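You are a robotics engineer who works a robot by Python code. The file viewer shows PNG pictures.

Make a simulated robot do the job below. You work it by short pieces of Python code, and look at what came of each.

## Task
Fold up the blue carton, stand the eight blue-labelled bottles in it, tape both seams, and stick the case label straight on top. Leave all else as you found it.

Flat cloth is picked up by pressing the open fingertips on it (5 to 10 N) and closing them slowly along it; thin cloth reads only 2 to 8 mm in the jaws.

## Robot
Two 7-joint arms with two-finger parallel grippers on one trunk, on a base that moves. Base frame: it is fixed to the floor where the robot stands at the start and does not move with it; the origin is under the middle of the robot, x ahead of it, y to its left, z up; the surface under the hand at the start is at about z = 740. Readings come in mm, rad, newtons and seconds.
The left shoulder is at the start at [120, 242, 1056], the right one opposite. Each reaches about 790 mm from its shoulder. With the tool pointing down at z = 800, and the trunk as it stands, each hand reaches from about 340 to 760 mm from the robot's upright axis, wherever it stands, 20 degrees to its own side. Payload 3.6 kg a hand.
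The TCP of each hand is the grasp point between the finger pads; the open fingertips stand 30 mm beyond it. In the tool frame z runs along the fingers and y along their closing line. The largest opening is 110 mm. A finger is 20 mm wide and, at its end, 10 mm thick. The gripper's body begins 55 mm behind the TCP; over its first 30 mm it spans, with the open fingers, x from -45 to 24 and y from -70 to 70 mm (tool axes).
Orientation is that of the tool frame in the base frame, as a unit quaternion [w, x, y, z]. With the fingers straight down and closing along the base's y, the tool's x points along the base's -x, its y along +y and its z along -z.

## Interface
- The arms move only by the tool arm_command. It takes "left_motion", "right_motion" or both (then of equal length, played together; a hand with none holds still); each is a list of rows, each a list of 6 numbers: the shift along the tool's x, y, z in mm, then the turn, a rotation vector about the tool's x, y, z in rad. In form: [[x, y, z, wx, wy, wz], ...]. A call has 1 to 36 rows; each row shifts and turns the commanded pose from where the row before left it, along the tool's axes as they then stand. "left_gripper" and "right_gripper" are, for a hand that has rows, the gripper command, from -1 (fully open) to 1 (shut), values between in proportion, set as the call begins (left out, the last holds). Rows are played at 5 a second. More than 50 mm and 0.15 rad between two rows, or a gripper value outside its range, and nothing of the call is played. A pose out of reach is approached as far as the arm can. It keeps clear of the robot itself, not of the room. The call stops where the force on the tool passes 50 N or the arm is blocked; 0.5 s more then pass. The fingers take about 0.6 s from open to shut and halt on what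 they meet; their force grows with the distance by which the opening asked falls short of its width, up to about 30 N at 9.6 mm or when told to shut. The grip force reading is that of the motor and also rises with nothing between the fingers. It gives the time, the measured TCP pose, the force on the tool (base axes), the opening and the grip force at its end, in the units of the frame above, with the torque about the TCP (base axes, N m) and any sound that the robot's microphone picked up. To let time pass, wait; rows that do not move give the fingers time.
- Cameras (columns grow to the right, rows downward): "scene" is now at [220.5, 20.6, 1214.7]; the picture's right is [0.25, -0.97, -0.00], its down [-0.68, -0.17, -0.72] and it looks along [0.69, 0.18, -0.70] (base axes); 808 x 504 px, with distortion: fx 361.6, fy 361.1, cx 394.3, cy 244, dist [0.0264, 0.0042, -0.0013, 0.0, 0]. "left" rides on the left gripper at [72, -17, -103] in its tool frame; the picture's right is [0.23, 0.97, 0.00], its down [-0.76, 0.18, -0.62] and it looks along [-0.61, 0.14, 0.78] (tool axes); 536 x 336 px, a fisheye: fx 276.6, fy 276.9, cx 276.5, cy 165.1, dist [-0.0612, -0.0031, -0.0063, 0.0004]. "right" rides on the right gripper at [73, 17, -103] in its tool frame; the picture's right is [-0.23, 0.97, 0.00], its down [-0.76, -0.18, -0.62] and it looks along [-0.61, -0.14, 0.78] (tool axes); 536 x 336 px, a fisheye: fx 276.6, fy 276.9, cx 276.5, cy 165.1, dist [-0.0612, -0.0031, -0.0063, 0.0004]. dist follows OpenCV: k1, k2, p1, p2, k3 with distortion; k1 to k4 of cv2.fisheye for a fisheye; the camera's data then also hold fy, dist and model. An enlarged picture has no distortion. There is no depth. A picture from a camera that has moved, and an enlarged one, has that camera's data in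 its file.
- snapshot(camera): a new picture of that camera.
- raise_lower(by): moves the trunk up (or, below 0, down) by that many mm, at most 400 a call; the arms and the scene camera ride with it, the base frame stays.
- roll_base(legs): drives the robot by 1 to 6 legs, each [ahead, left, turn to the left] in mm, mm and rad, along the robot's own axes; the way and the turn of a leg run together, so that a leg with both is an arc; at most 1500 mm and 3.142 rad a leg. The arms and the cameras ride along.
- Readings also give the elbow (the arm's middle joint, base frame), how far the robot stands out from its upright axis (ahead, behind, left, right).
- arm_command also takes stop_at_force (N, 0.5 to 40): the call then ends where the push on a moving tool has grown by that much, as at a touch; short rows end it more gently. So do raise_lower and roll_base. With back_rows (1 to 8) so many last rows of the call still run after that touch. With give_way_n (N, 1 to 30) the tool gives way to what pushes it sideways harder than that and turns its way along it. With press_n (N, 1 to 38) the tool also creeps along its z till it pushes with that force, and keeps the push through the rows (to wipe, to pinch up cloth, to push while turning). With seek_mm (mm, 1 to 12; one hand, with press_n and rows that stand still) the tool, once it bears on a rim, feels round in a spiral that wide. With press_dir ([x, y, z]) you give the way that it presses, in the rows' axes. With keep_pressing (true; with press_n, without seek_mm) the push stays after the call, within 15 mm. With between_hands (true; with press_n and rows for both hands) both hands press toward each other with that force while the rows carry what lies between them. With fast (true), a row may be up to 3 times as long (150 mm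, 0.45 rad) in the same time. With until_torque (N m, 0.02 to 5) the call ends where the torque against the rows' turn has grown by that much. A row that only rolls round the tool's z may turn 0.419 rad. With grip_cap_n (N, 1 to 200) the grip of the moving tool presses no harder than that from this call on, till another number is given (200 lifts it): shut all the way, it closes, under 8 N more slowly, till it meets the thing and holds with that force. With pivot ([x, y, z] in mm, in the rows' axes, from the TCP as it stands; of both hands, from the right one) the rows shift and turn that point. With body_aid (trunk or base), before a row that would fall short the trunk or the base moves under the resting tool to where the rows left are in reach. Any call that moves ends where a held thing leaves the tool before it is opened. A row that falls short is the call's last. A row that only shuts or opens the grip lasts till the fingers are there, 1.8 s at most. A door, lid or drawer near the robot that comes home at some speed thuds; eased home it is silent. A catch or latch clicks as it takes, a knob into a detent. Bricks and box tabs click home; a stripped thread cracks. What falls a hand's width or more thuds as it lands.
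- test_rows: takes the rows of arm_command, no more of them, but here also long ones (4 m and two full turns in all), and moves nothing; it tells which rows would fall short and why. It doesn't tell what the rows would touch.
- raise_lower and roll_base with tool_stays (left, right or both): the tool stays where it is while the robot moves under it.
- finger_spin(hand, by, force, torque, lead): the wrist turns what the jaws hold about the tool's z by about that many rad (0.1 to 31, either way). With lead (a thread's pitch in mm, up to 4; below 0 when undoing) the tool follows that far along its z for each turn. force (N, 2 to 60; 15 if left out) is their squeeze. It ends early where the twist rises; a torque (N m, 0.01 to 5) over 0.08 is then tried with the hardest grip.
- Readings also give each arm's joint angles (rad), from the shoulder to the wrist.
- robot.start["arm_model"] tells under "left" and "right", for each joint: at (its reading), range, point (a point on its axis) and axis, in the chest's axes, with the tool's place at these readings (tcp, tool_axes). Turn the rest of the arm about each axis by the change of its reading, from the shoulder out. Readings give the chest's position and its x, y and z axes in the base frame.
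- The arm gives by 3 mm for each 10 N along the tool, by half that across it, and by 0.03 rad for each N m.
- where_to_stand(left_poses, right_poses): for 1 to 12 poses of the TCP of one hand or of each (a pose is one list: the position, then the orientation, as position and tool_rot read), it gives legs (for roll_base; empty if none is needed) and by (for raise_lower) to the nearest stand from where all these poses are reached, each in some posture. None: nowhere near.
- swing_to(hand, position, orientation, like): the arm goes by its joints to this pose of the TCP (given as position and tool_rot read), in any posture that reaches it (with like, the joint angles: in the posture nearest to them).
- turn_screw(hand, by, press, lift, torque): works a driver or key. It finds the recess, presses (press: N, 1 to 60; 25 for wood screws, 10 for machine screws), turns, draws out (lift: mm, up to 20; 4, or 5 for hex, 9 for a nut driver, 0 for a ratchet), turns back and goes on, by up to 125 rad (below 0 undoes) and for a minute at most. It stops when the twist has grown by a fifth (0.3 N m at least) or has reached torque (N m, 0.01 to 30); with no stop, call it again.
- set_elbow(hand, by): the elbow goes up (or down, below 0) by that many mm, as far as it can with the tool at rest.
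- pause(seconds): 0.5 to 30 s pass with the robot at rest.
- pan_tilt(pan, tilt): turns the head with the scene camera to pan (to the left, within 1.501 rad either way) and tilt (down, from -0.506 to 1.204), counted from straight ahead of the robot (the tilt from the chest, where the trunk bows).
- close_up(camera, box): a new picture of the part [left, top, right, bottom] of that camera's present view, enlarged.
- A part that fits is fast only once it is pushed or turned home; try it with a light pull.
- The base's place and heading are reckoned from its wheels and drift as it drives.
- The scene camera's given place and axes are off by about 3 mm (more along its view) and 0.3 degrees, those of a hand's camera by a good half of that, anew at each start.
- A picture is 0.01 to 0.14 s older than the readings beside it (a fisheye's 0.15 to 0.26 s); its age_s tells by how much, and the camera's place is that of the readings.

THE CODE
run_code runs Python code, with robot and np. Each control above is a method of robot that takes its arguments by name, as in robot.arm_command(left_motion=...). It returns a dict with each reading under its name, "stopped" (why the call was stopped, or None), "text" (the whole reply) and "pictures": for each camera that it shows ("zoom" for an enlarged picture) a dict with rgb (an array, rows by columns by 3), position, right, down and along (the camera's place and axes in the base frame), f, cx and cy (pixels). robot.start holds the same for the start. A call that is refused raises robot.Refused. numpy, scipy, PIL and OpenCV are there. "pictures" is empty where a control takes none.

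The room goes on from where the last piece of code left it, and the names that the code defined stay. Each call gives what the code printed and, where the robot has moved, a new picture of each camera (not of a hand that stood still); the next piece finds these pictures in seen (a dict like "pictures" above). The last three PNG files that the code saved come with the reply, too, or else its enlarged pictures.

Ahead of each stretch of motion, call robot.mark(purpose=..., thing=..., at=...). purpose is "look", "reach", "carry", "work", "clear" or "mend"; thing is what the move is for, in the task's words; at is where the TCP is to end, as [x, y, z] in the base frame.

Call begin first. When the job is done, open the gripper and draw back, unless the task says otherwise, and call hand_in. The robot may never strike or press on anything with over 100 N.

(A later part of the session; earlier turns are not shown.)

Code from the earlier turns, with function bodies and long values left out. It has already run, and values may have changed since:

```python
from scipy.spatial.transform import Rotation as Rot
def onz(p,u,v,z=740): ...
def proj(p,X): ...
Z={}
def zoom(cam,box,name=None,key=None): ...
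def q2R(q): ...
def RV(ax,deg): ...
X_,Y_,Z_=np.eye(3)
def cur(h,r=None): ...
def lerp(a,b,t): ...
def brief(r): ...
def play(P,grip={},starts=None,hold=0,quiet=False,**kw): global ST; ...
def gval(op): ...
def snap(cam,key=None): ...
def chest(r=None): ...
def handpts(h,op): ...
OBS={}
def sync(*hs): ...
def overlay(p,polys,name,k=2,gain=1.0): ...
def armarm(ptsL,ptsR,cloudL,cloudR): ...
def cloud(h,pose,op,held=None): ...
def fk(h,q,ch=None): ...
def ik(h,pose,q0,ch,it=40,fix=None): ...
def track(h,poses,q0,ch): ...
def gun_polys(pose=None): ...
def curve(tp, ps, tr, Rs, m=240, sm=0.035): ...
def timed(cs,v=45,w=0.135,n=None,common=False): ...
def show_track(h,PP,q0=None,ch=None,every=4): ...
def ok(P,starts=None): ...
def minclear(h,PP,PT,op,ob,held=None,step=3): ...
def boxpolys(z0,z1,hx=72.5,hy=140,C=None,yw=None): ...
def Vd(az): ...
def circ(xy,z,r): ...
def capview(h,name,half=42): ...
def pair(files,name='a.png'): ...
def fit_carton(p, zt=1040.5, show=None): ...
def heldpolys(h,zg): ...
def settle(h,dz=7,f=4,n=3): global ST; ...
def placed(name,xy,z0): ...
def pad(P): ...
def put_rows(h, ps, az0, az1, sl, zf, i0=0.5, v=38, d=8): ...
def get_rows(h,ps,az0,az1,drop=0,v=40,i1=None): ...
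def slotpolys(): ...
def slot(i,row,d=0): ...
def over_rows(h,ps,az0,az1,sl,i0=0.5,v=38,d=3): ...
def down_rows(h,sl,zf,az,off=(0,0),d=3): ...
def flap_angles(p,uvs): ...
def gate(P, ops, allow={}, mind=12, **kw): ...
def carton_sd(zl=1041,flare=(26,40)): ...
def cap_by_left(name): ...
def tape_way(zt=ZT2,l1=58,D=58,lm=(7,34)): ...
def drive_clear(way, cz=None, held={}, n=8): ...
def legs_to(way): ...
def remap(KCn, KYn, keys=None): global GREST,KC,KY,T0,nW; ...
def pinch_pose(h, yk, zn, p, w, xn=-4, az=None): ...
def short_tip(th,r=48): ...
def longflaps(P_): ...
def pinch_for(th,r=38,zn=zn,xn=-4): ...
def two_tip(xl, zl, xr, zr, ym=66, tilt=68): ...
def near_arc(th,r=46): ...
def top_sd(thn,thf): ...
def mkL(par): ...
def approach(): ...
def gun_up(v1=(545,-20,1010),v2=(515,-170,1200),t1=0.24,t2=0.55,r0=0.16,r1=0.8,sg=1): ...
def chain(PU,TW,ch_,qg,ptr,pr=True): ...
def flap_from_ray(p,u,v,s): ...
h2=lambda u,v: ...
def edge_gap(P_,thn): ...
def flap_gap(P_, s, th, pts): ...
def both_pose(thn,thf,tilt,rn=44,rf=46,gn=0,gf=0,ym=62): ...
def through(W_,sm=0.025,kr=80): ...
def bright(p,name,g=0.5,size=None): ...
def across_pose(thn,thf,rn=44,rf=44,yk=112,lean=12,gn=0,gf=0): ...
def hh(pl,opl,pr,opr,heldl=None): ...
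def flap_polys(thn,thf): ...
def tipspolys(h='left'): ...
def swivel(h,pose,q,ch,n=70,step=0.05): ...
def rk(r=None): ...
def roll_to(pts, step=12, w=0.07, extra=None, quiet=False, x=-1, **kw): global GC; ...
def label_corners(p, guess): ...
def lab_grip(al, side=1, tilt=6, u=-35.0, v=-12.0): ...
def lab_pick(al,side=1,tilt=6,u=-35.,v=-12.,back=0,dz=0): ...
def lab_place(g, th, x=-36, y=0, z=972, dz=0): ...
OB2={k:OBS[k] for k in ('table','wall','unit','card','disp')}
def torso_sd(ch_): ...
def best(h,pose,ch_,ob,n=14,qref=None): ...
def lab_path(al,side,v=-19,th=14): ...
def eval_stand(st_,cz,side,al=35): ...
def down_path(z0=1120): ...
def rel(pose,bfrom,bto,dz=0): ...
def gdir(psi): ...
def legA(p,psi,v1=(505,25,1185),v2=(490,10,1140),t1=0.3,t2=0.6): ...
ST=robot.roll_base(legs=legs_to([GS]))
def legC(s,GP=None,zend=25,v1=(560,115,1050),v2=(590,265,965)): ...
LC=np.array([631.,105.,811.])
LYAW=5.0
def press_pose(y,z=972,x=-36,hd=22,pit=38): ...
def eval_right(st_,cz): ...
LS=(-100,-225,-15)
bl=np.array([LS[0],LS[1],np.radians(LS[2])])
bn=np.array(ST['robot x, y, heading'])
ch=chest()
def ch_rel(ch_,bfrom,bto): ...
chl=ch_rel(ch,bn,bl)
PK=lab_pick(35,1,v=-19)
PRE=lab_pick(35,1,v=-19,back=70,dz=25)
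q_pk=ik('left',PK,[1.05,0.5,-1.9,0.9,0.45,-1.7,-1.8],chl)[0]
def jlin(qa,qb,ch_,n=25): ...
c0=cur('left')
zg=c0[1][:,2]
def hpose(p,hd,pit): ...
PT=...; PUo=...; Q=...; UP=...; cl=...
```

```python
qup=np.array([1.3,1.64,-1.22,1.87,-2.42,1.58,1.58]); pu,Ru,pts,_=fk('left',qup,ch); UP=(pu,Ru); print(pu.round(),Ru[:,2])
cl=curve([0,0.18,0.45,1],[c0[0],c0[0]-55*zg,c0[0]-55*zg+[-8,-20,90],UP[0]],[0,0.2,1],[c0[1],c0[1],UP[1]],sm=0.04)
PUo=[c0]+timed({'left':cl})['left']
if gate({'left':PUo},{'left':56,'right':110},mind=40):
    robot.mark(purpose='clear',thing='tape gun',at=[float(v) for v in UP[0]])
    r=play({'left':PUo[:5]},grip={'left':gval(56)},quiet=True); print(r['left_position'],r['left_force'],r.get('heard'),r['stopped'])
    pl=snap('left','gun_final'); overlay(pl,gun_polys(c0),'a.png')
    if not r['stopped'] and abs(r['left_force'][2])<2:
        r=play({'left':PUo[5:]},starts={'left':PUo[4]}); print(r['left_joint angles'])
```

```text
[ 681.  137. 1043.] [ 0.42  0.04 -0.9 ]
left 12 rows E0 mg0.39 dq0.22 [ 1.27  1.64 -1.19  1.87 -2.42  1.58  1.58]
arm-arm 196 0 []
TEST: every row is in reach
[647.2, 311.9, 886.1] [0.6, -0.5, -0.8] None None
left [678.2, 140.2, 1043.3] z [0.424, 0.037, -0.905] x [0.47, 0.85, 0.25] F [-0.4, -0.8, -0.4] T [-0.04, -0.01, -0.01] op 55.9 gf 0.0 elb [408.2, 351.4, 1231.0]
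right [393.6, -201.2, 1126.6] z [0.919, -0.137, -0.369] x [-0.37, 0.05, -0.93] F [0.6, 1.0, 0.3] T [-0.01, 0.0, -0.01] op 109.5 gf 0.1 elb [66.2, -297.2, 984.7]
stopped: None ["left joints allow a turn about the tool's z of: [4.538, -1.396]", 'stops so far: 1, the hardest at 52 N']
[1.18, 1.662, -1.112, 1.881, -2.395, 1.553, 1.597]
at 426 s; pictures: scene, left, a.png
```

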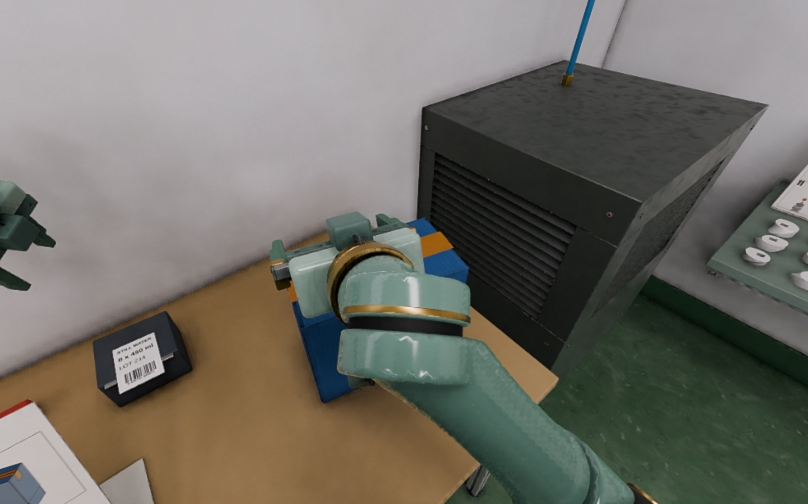

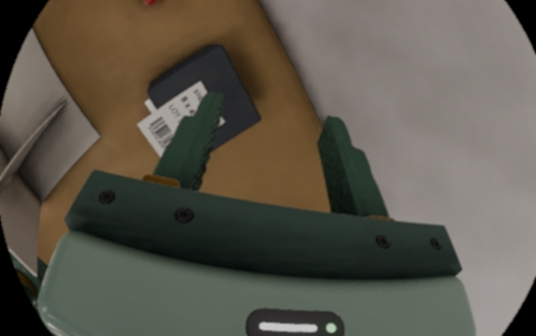

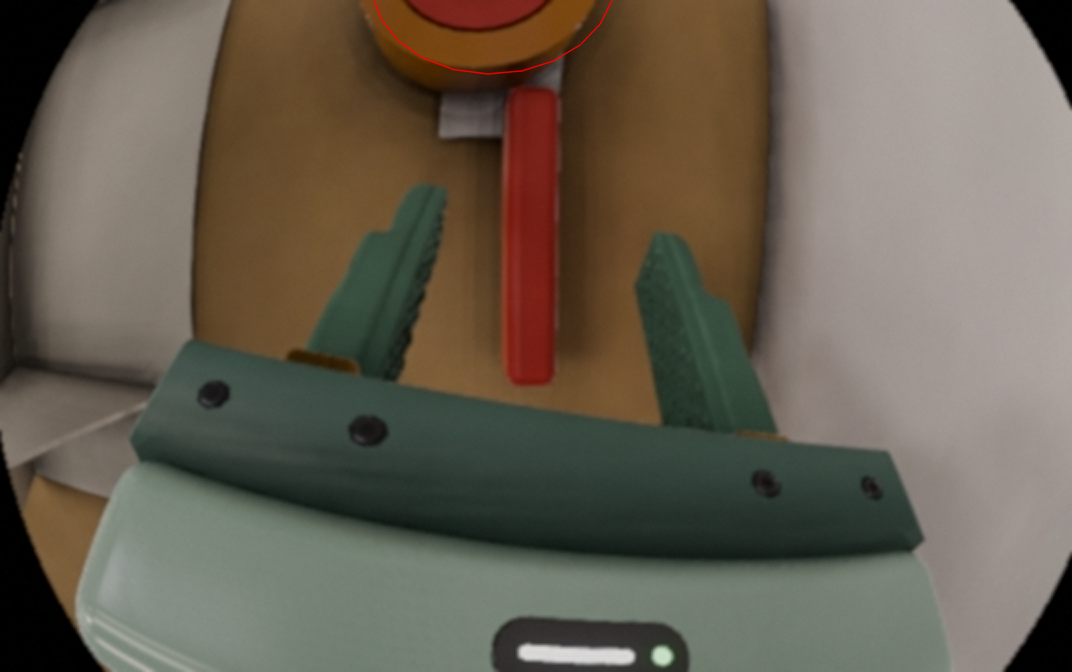

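```python
sync(); ch=chest(); bn=np.array(ST['robot x, y, heading']); chl=rel(ch,bn,bl)
HV=hpose((520,60,1075),25,45)
dn=[lerp(PRE,HV,t) for t in np.linspace(0,1,10)]; Qd,PTd,Ed,mgd,_=track('left',[PK]+dn,q_pk,chl)
HVh=rel(HV,bl,bn); PP_,PTs=jlin(np.array(ST['left_joint angles']),Qd[-1],ch)
print(HVh[0],PP_[-1][0],Qd[-1],{k:minclear('left',PP_,PTs,56,{k:OB2[k]})[0] for k in ('card','wall','top')})
qq=Rot.from_matrix(HVh[1]).as_quat(); quat=[float(qq[3]),float(qq[0]),float(qq[1]),float(qq[2])]
assert np.allclose(q2R(quat),HVh[1],atol=1e-3)
robot.mark(purpose='reach',thing='case label',at=[float(v) for v in PK[0]])
try:
    ST=robot.swing_to(hand='left',position=[float(v) for v in HVh[0]],orientation=quat,like=[float(v) for v in Qd[-1]]); brief(ST); print(ST['left_joint angles'],ST['clock']); sync()
    for way in ([LS],): print(legs_to(way)); drive_clear(way)
except robot.Refused as e: print('refused',e)
```

```text
[ 669.3   -43.83 1075.  ] [ 669.29  -43.83 1075.01] [ 1.62  1.23 -1.52  1.99  1.32 -1.79 -2.66] {'card': 144.3, 'wall': 100.3, 'top': 137.2}
left [669.3, -44.3, 1075.0] z [0.71, -0.03, -0.704] x [-0.05, -1.0, -0.0] F [-0.8, 0.3, 1.1] T [0.03, 0.0, 0.0] op 55.9 gf 0.2 elb [481.6, 248.2, 1210.4]
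right [393.5, -201.3, 1126.6] z [0.919, -0.137, -0.369] x [-0.37, 0.05, -0.93] F [-0.5, 0.8, 0.2] T [0.01, 0.0, 0.0] op 109.5 gf 0.0 elb [64.8, -298.4, 983.4]
stopped: None ['stops so far: 1, the hardest at 52 N']
[1.599, 1.234, -1.489, 1.993, 1.325, -1.81, -2.662] 430.4
[[27.079730306315525, -233.39421042771306, 0.4812006122008506]]
[(('torso', 'table'), 78), (('left', 'card'), 90), (('right', 'carton'), 133), (('left', 'wall'), 142), (('left', 'carton'), 143), (('right', 'table'), 221)]
at 430 s; pictures: scene, left
```

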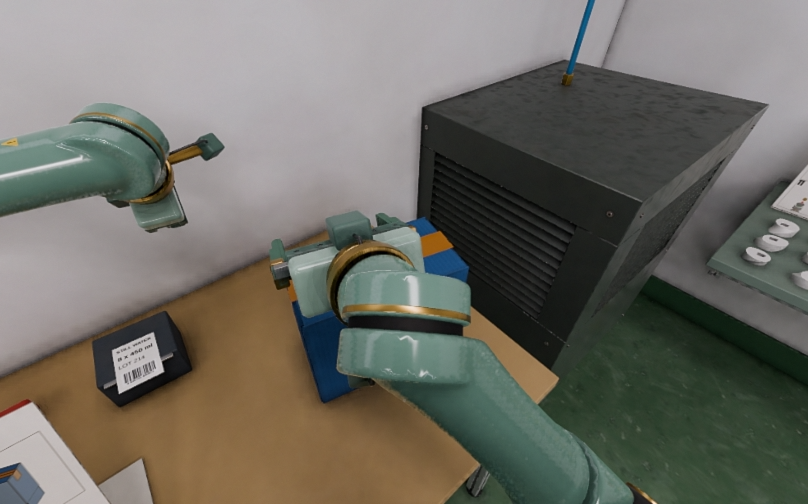

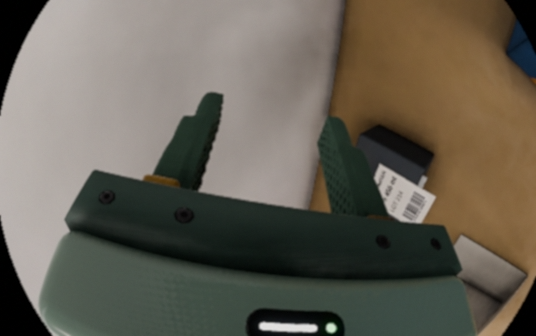

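```python
ST=robot.roll_base(legs=legs_to([LS])); brief(ST); sync(); print(ST['robot x, y, heading'],ST['chest position'])
ps=snap('scene'); pl=snap('left')
def labpoly(): return np.array([LC+RV(Z_,LYAW)@np.array([a*50,b*32.5,0]) for a,b in ((1,1),(1,-1),(-1,-1),(-1,1),(1,1))])
overlay(ps,boxpolys(740,970,hy=138.5)+[labpoly()],'a.png'); overlay(pl,boxpolys(740,970,hy=138.5)+[labpoly()],'b.png')
```

```text
left [514.6, 48.3, 1075.4] z [0.645, 0.294, -0.705] x [0.42, -0.91, 0.0] F [-0.3, -0.3, 0.0] T [0.03, 0.0, -0.02] op 55.9 gf 0.1 elb [220.9, 222.0, 1209.0]
right [342.0, -217.2, 1127.5] z [0.88, 0.298, -0.37] x [-0.35, -0.12, -0.93] F [0.2, 0.4, 0.0] T [0.01, 0.01, 0.0] op 109.5 gf 0.1 elb [93.3, -451.1, 984.9]
stopped: None ['stops so far: 1, the hardest at 52 N']
[-107.1, -232.3, -0.271] [-66.7, -244.1, 1219.4]
at 433 s; pictures: scene, right, left, a.png, b.png
```

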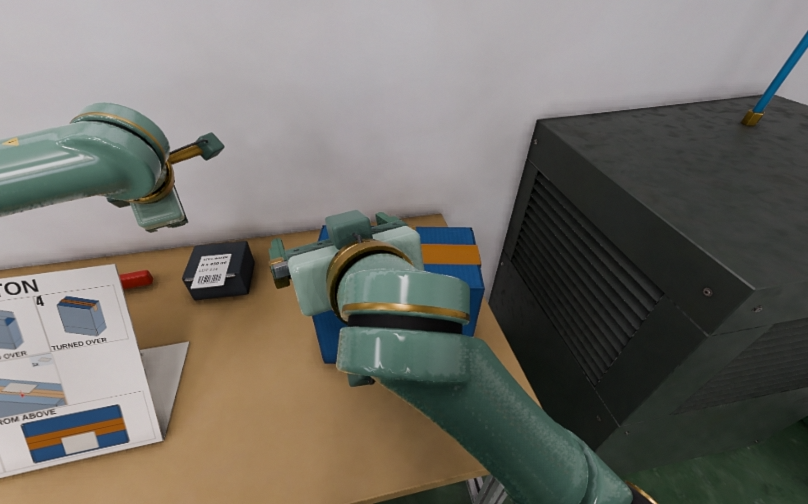

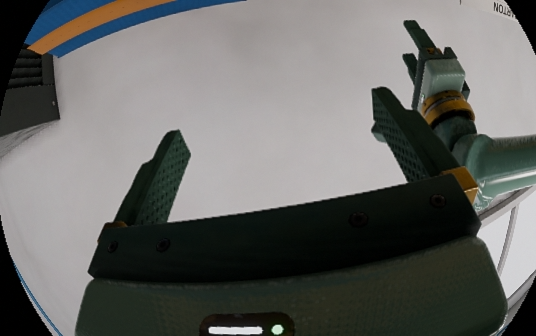

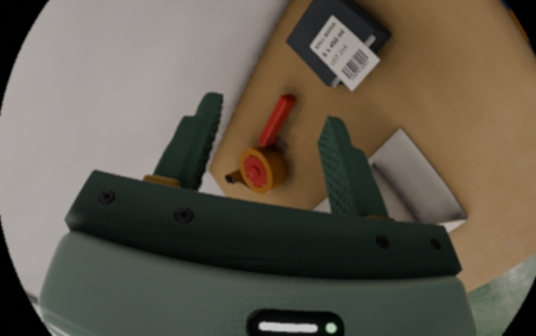

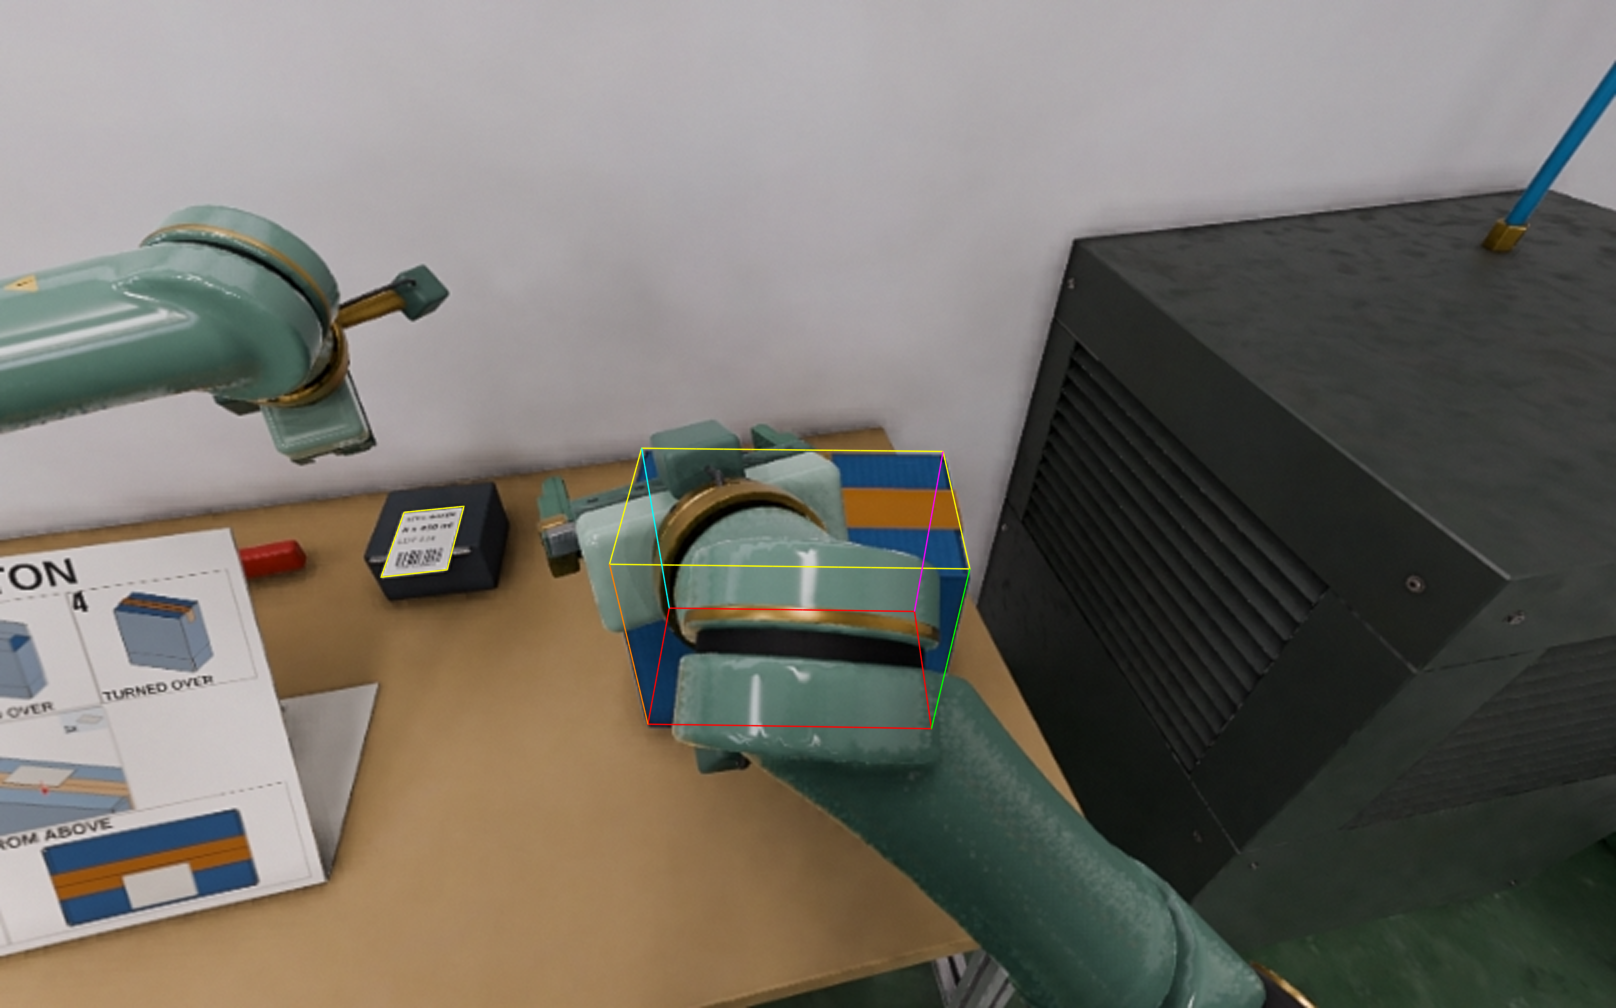

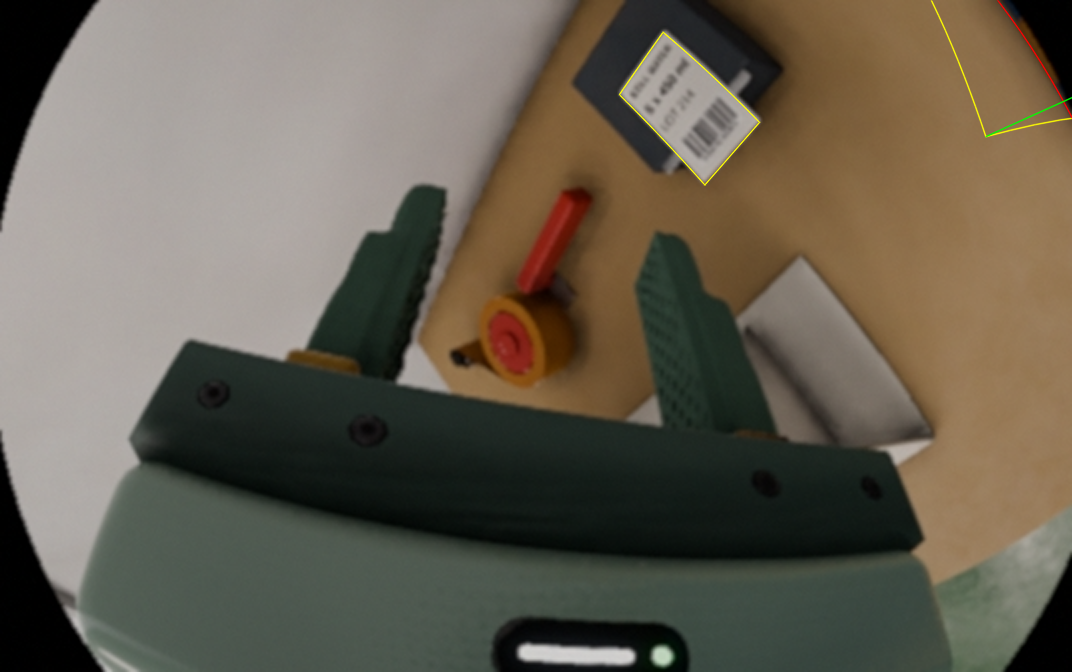

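```python
za=zoom('left',[300,5,392,100],'a.png','lab_d'); zs=zoom('scene',[180,240,260,302],'b.png','lab_s4')
def fit_label(views,z=None):
    from scipy.optimize import least_squares
    def res(x):
        zz=x[2] if z is None else z; X=np.array([[x[0],x[1],zz]+RV(Z_,x[3])@np.array([a*x[4]/2,b*x[5]/2,0]) for a,b in ((1,1),(1,-1),(-1,-1),(-1,1))])
        return np.concatenate([((proj(p,X)-C)/p['f']*np.linalg.norm(X.mean(0)-p['position'])).ravel() for p,C in views]+[[0 if z is None else x[2]-z]])
    o=least_squares(res,[*LC,LYAW,100,65]); return o.x.round(1),np.abs(o.fun).max().round(1)
Ca=label_corners(za,proj(za,labpoly()[:4])); Cs=label_corners(zs,proj(zs,labpoly()[:4])); 
print(Ca.round(1),proj(za,labpoly()[:4]).round(1),Cs.round(1),proj(zs,labpoly()[:4]).round(1))
print(fit_label([(za,Ca),(zs,Cs)]),fit_label([(za,Ca)],811),fit_label([(zs,Cs)],811))
print('hub',onz(pl,508/2,345/2,800), 'original',np.array([596.5,451.8])+[2,-9])
for al,v in ((28,-19),(30,-20),(33,-20)):
    g=lab_grip(al,1,v=v); D=handpts('left',1)
    print(al,v,'pick',{k:round(float(OB2[k](cloud('left',lab_pick(al,1,v=v),20)).min())) for k in ('top','card','disp')},'pre',round(float(OB2['top'](cloud('left',lab_pick(al,1,v=v,back=45,dz=10),20)).min())),[(th,y,round(float(OB2['top'](lab_place(g,th,y=y)[0]+D['body']@lab_place(g,th,y=y)[1].T).min()))) for th in (12,16,20) for y in (0,8)])
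```

```text
Traceback (most recent call last):
  File "code267", line 8, in <module>
    Ca=label_corners(za,proj(za,labpoly()[:4])); Cs=label_corners(zs,proj(zs,labpoly()[:4]));
                                                    ~~~~~~~~~~~~~^^^^^^^^^^^^^^^^^^^^^^^^^^^
  File "code240", line 12, in label_corners
    l=cv2.fitLine(np.array(pts,np.float32),cv2.DIST_HUBER,0,0.01,0.01).ravel(); L_.append(np.cross([l[2],l[3],1],[l[2]+l[0],l[3]+l[1],1]))
      ~~~~~~~~~~~^^^^^^^^^^^^^^^^^^^^^^^^^^^^^^^^^^^^^^^^^^^^^^^^^^^^^
cv2.error: OpenCV(4.12.0) /io/opencv/modules/imgproc/src/linefit.cpp:618: error: (-215:Assertion failed) npoints2 >= 0 || npoints3 >= 0 in function 'fitLine'
at 433 s; pictures: a.png, b.png
```

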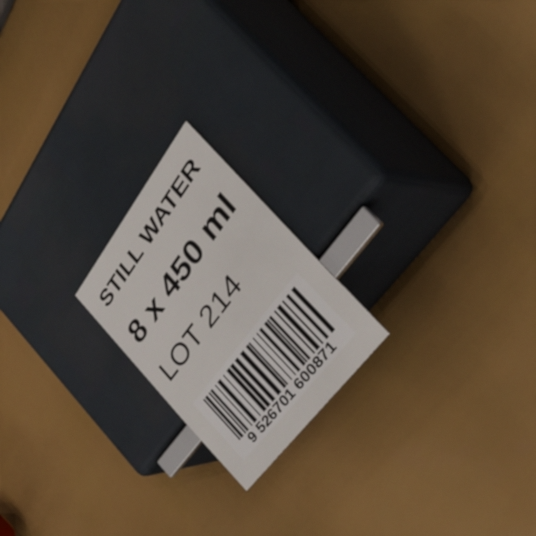

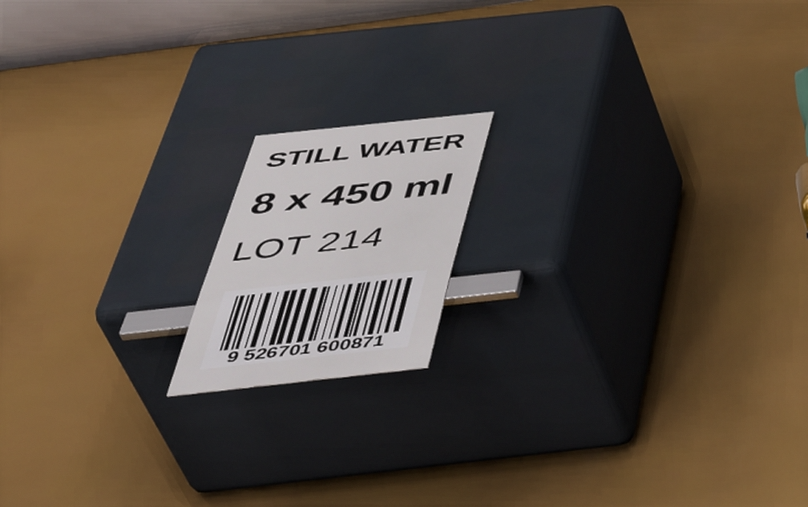

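```python
Ca=label_corners(za,[(75,294),(186,121),(389,334),(248,491)]); Cs=label_corners(zs,[(255,136),(494,111),(428,368),(167,396)])
print(fit_label([(za,Ca),(zs,Cs)]),fit_label([(za,Ca)],811),fit_label([(zs,Cs)],811))
print('bar',[(RV(Z_,-LYAW)@(onz(zs,*uv,810)-LC)).round(1) for uv in ((520,289),(120,333),(520,270))],[(RV(Z_,-LYAW)@(onz(za,*uv,810)-LC)).round(1) for uv in ((383,224),(172,476))])
print('hub',onz(pl,508/2,345/2,800), 'original',np.array([596.5,451.8])+[2,-9])
for al,v in ((28,-19),(30,-20),(33,-20)):
    g=lab_grip(al,1,v=v); D=handpts('left',1)
    print(al,v,'pick',{k:round(float(OB2[k](cloud('left',lab_pick(al,1,v=v),20)).min())) for k in ('top','card','disp')},'pre',round(float(OB2['top'](cloud('left',lab_pick(al,1,v=v,back=45,dz=10),20)).min())),[(th,y,round(float(OB2['top'](lab_place(g,th,y=y)[0]+D['body']@lab_place(g,th,y=y)[1].T).min()))) for th in (12,16,20) for y in (0,8)])
```

```text
(array([631.6, 105.5, 808.2,   4.8,  99.5,  65.7]), np.float64(1.4)) (array([630.6, 103.9, 811. ,   4.7,  98.9,  65.7]), np.float64(0.3)) (array([628.5, 104.3, 811. ,   5. ,  98.7,  64.5]), np.float64(0.1))
bar [array([-25.6, -51.5,  -1. ]), array([-25.6,  49.5,  -1. ]), array([-18.3, -50.3,  -1. ])] [array([-26.1, -52.3,  -1. ]), array([-24.6,  49.2,  -1. ])]
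hub [600.77 446.15 800.  ] original [598.5 442.8]
28 -19 pick {'top': 49, 'card': 106, 'disp': 6} pre 46 [(12, 0, 1), (12, 8, 1), (16, 0, 1), (16, 8, 1), (20, 0, 1), (20, 8, 1)]
30 -20 pick {'top': 39, 'card': 111, 'disp': 6} pre 40 [(12, 0, 1), (12, 8, 4), (16, 0, 5), (16, 8, 5), (20, 0, 5), (20, 8, 5)]
33 -20 pick {'top': 26, 'card': 117, 'disp': 5} pre 25 [(12, 0, 2), (12, 8, 4), (16, 0, 9), (16, 8, 9), (20, 0, 9), (20, 8, 9)]
at 433 s; pictures: none, as the robot has not moved
```

```python
LC=np.array([631.,105.,809.]); LYAW=4.8; AL=32; GV=-22; GU=-36
PK=lab_pick(AL,1,u=GU,v=GV); PRE=lab_pick(AL,1,u=GU,v=GV,back=40,dz=0); ch=chest(); sync()
c0=cur('left'); cr=cur('right')
cl=curve([0,0.55,0.88,1],[c0[0],np.array([522,42,930.]),PRE[0]+np.array([-10,-6,32]),PRE[0]],[0,0.9,1],[c0[1],PRE[1],PRE[1]],sm=0.04)
RWT=press_pose(-115,1025,x=-85)
crv=curve([0,1],[cr[0],RWT[0]],[0,1],[cr[1],RWT[1]])
Pm=timed({'left':cl,'right':crv},v=38)
g=gate(Pm,{'left':24,'right':110},mind=20,allow={'disp':10},thr=70); print(g)
Q,PT=show_track('left',Pm['left']+[PK],every=3); print([round(float(OBS['table'](cloud('left',p,24)).min())) for p in Pm['left'][-3:]+[PK]])
```

```text
left 9 rows E0 mg0.39 dq0.21 [ 1.02  0.61 -1.81  1.14  0.39 -1.88 -1.77]
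right 9 rows E0 mg0.23 dq0.07 [ 0.68  0.15 -0.58  2.09  0.94 -1.87  0.85]
arm-arm 111 1 [(('left', 'hand', 'carton'), (32.6, 7)), (('left', 'arm', 'carton'), (33.3, 8)), (('left', 'hand', 'disp'), (41.3, 8)), (('right', 'hand', 'carton'), (61.6, 7))]
TEST: every row is in reach
True
left rows 10 E0 margin 0.39 maxstep 0.21
   0 [ 1.56  1.23 -1.51  2.    1.23 -1.79 -2.61] [ 220.  222. 1202.]
   3 [ 1.32  1.07 -1.67  1.9   0.74 -1.86 -2.21] [ 242.  191. 1151.]
   6 [ 1.07  0.75 -1.76  1.42  0.46 -2.   -1.82] [ 260.  114. 1069.]
   9 [ 1.05  0.57 -1.87  0.95  0.35 -1.68 -1.81] [ 266.   65. 1046.]
[63, 33, 18, 14]
at 433 s; pictures: scene
```

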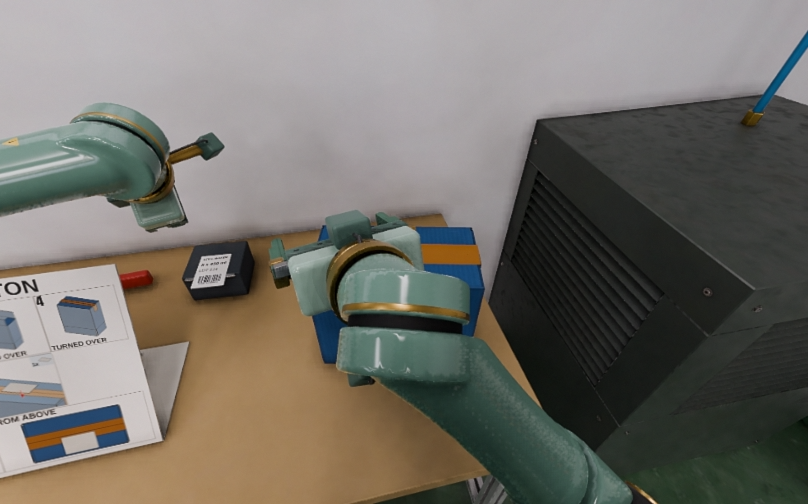

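```python
robot.mark(purpose='reach',thing='case label',at=[float(v) for v in PK[0]])
r=play(Pm,grip={'left':gval(24),'right':gval(1)})
print(cur('left')[0]-PRE[0],np.degrees(Rot.from_matrix(cur('left')[1]@PRE[1].T).as_rotvec()),r['left_joint angles'])
pl=snap('left'); uv=proj(pl,labpoly()); print(uv.round())
z=zoom('left',[190,10,370,190],None,'lab_e'); overlay(z,[labpoly()]+tipspolys(),'a.png',gain=1.5)
```

```text
left [542.5, 37.7, 816.9] z [0.798, 0.594, -0.1] x [0.6, -0.8, -0.0] F [0.1, -0.2, -1.0] T [-0.04, 0.0, 0.01] op 23.9 gf 0.1 elb [258.4, 80.2, 1044.7]
right [375.5, -400.8, 1048.7] z [0.756, 0.227, -0.614] x [-0.59, -0.18, -0.79] F [1.3, 0.2, -0.5] T [0.0, 0.04, 0.01] op 0.0 gf 23.5 elb [58.9, -570.0, 969.2]
stopped: None ["left joints allow a turn about the tool's z of: [1.571, -5.585]", "right joints allow a turn about the tool's z of: [1.222, -5.411]", 'stops so far: 1, the hardest at 52 N']
[ 1.3  -0.64  1.21] [ 0.33 -0.09 -0.16] [1.016, 0.614, -1.803, 1.14, 0.387, -1.89, -1.768]
[[268.  52.]
 [285.   6.]
 [283. 102.]
 [262. 142.]
 [268.  52.]]
at 435 s; pictures: scene, right, left, a.png
```

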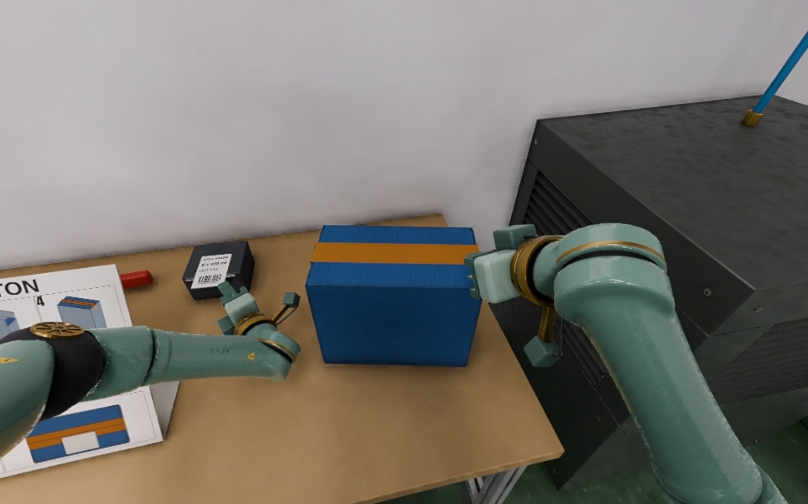

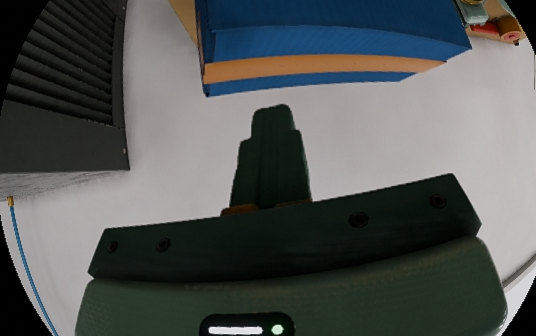

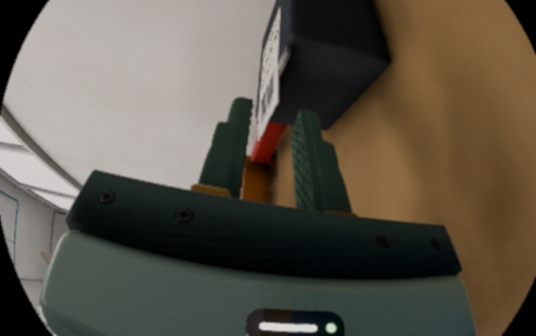

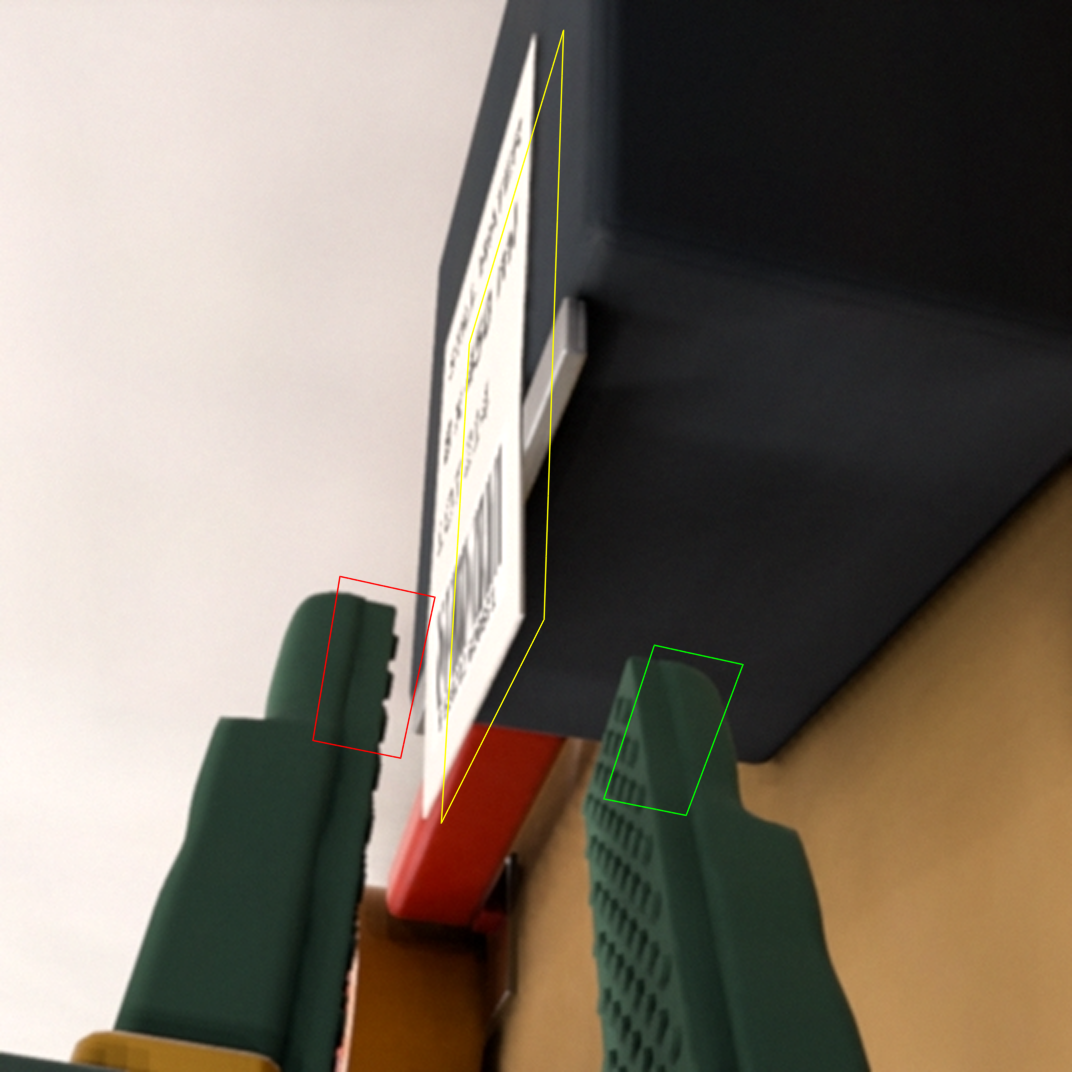

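```python
sync('left'); c0=cur('left')
Pg={'left':[lerp(c0,PK,t) for t in (0.35,0.7,0.92,1.0)]}
if ok(Pg):
    r=play(Pg); print(cur('left')[0]-PK[0],np.degrees(Rot.from_matrix(cur('left')[1]@PK[1].T).as_rotvec()))
z=zoom('left',[190,10,370,190],None,'lab_f'); overlay(z,[labpoly()]+tipspolys(),'a.png',gain=1.5)
z=zoom('scene',[180,245,260,315],None,'lab_g'); overlay(z,[labpoly()]+tipspolys(),'b.png',gain=1.3)
```

```text
TEST: every row is in reach
left [572.8, 64.3, 810.9] z [0.796, 0.596, -0.11] x [0.6, -0.8, 0.0] F [-0.3, -0.6, -0.1] T [0.02, -0.02, 0.0] op 23.9 gf 0.1 elb [262.8, 66.4, 1044.1]
right [375.7, -400.6, 1048.9] z [0.756, 0.227, -0.614] x [-0.59, -0.18, -0.79] F [0.3, -0.1, -0.2] T [-0.04, -0.01, 0.03] op 0.0 gf 23.5 elb [58.9, -570.0, 969.2]
stopped: None ["left joints allow a turn about the tool's z of: [1.396, -5.411]", 'stops so far: 1, the hardest at 52 N']
[-0.25  2.13 -0.61] [-0.39  0.09  0.05]
at 436 s; pictures: scene, left, a.png, b.png
```

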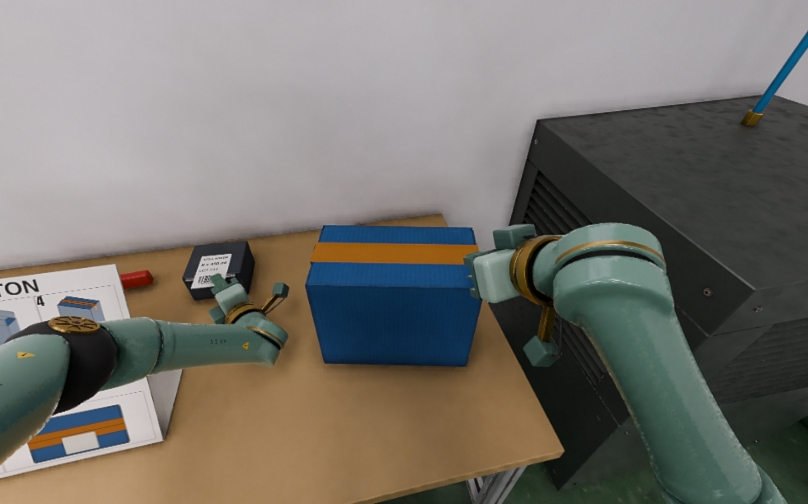

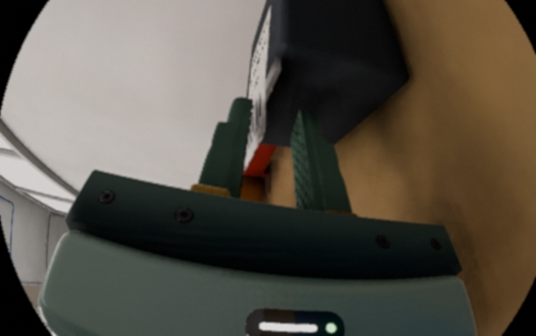

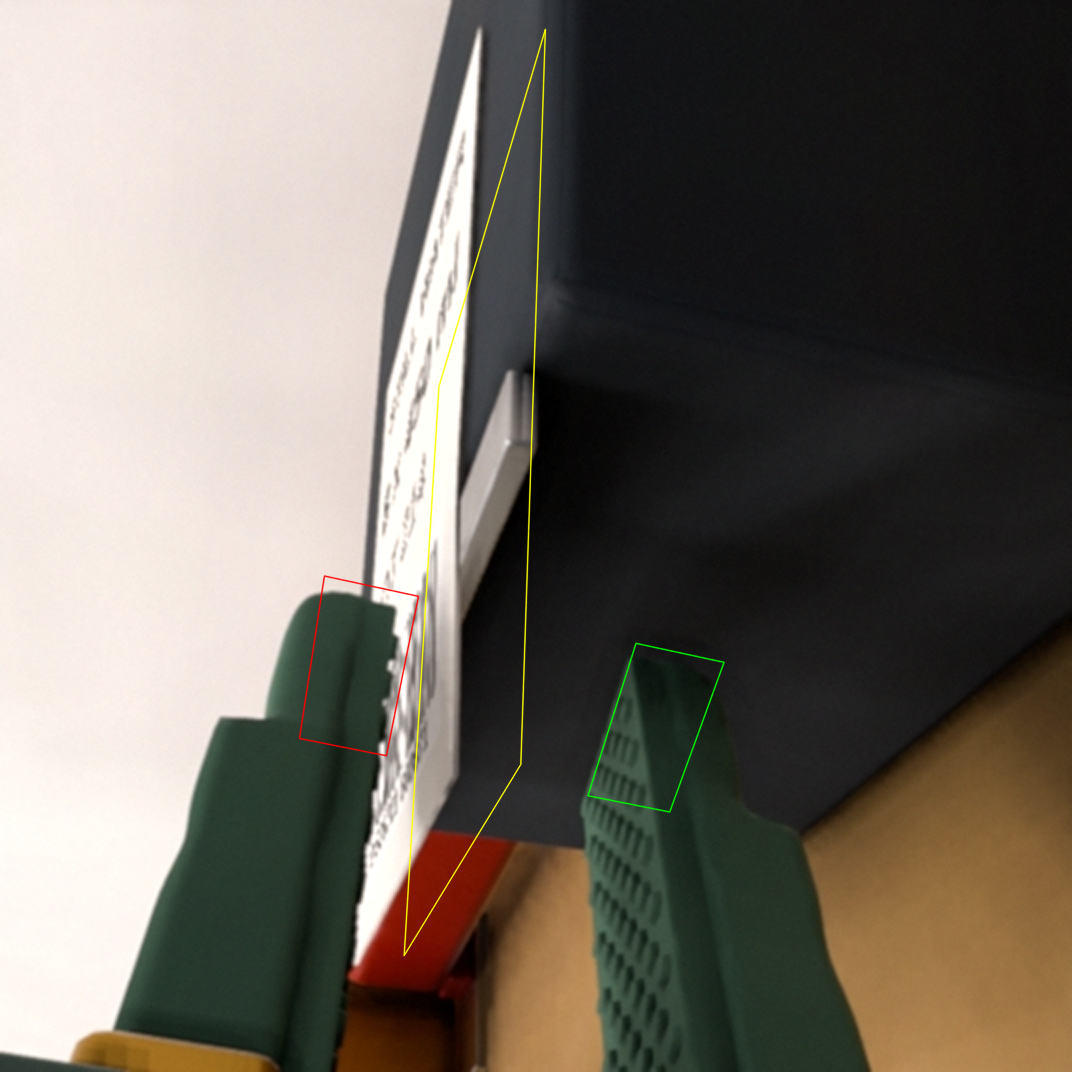

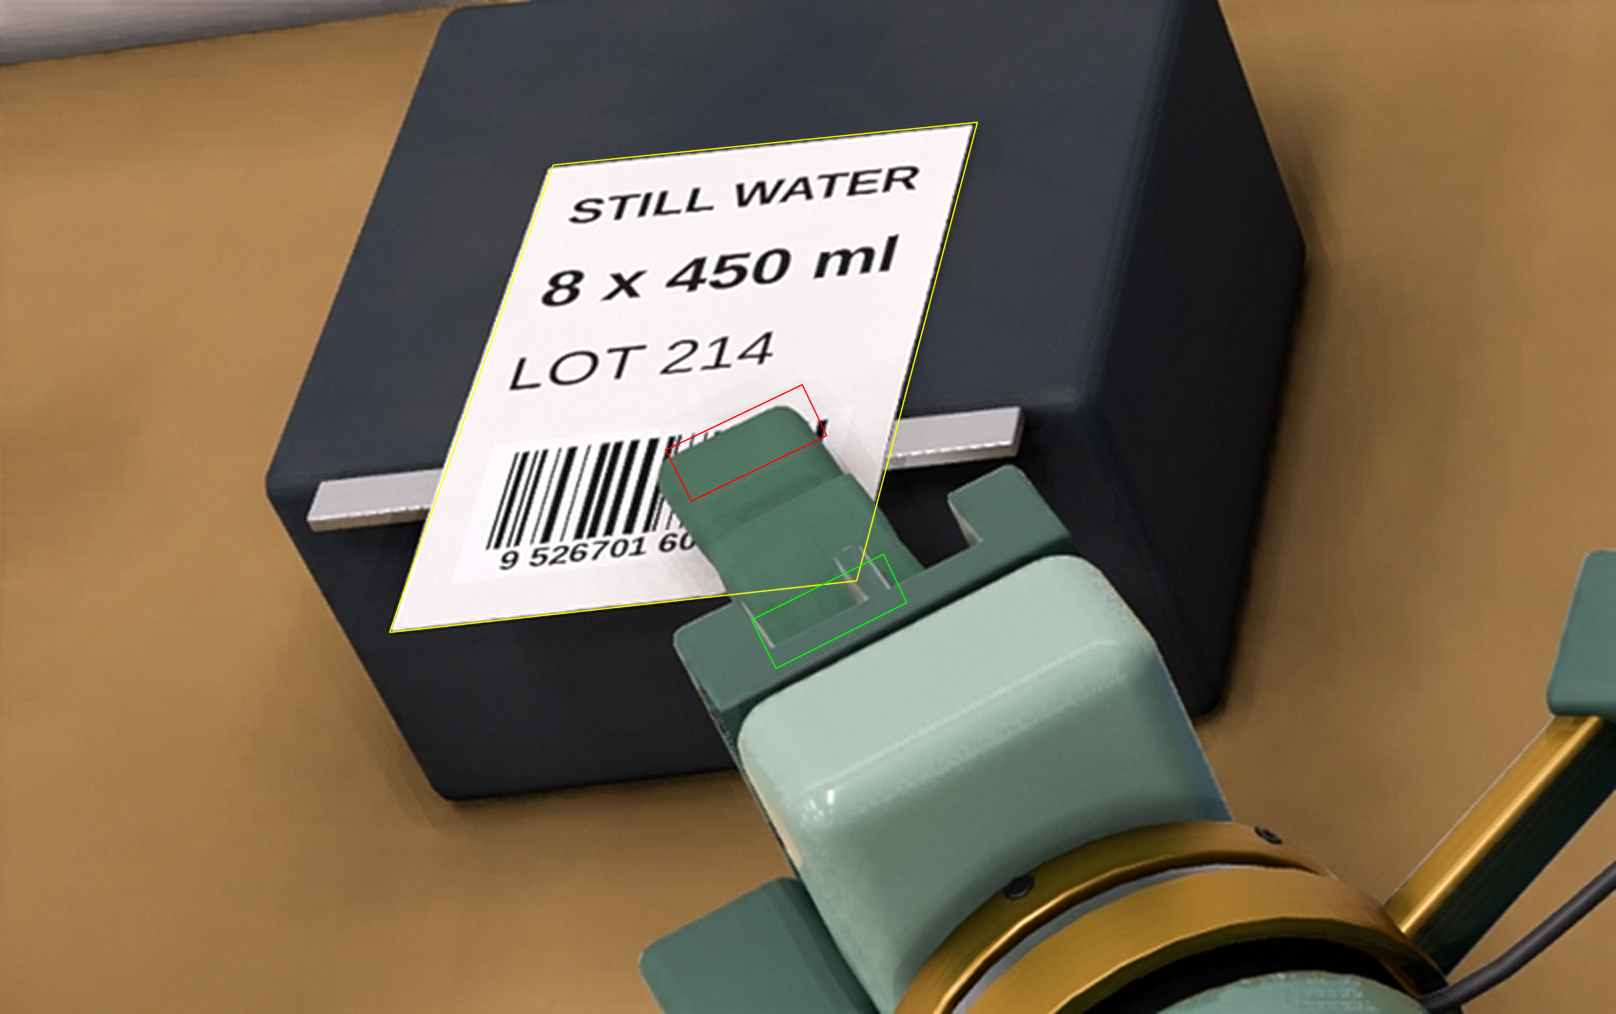

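```python
rr=robot.snapshot(camera='left'); print([k for k in rr if 'left' in k],rr['text'][:600])
z=zoom('left',[190,10,370,190],None,'lab_f2')
CAMP=np.array([72,-17,-103.])
def tool_from_cam(p):
    full=snap('left'); Rc=np.stack([full['right'],full['down'],full['along']],1); Rt=np.array([[0.23,0.97,0],[-0.76,0.18,-0.62],[-0.61,0.14,0.78]]).T
    U_,_,V_=np.linalg.svd(Rc@Rt.T); R=U_@V_; return np.array(full['position'])-R@CAMP,R
tp=tool_from_cam(z); print(tp[0],tp[1][:,2],cur('left')[0],Z['lab_e']['position'],Z['lab_f']['position'],z['position'],Z['lab_e']['age_s'],Z['lab_f']['age_s'],z['age_s'])
overlay(z,[labpoly()]+tipspolys(),'a.png',gain=1.5)
```

```text
[] taken
[571.71  63.51 810.13] [ 0.8   0.6  -0.11] [572.8  64.3 810.9] [504.4 -79.2 844.8] [534.4 -54.3 838.6] [534.4 -54.3 838.6] 0.22 0.235 0.235
at 436 s; pictures: a.png
```

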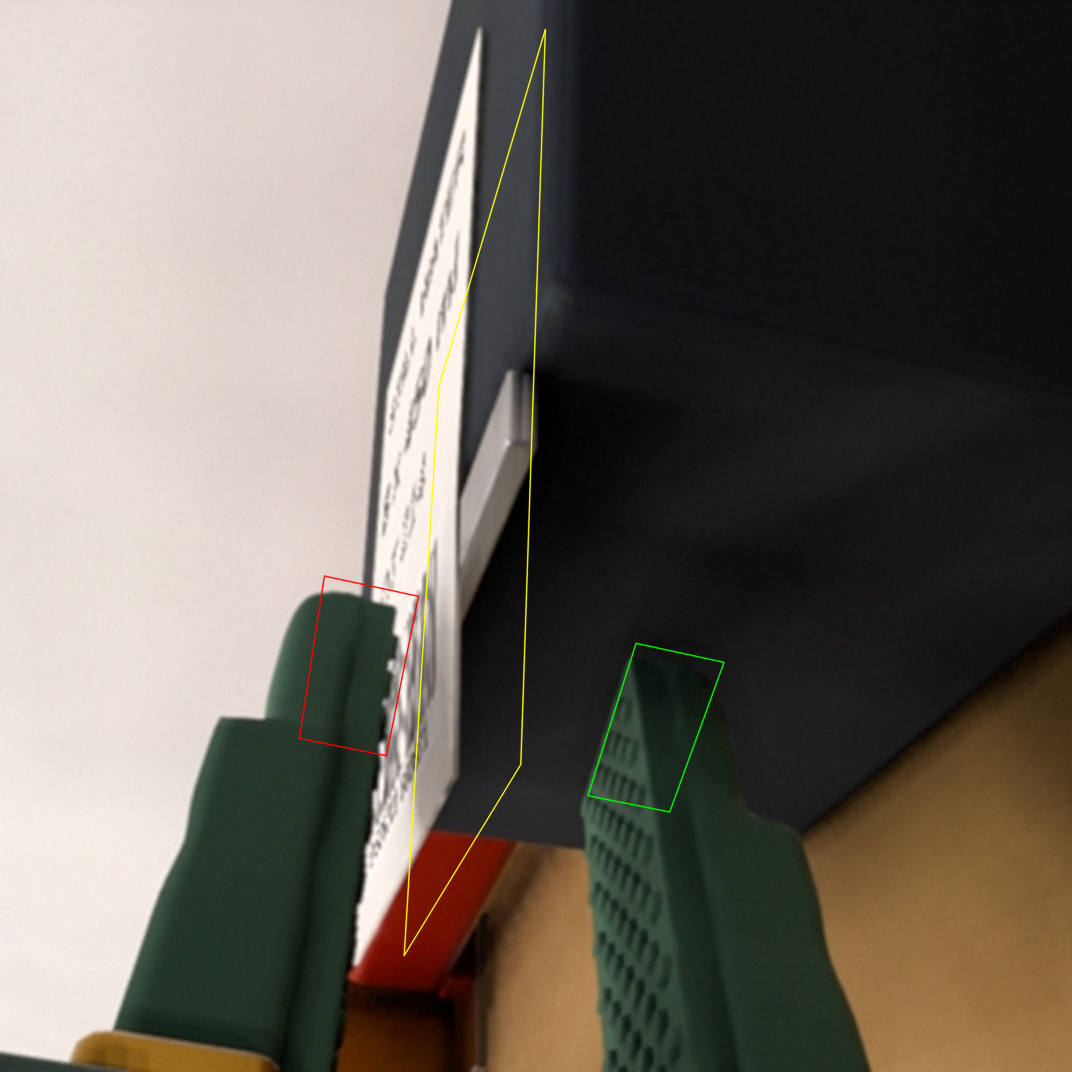

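```python
ST=robot.pause(seconds=0.6); brief(ST)
z=zoom('left',[190,10,370,190],None,'lab_f3'); overlay(z,[labpoly()]+tipspolys(),'a.png',gain=1.5); print(z['position'])
```

```text
left [572.7, 64.4, 810.9] z [0.796, 0.596, -0.11] x [0.6, -0.8, 0.0] F [0.7, -0.9, 0.2] T [-0.01, 0.0, 0.0] op 23.9 gf 0.2 elb [264.7, 67.9, 1043.3]
right [375.7, -400.6, 1048.9] z [0.756, 0.227, -0.614] x [-0.59, -0.18, -0.79] F [0.5, 0.9, -0.4] T [0.01, 0.01, 0.0] op 0.0 gf 23.3 elb [58.9, -570.0, 969.2]
stopped: None ['stops so far: 1, the hardest at 52 N']
[534.4 -54.2 838.6]
at 437 s; pictures: scene, a.png
```

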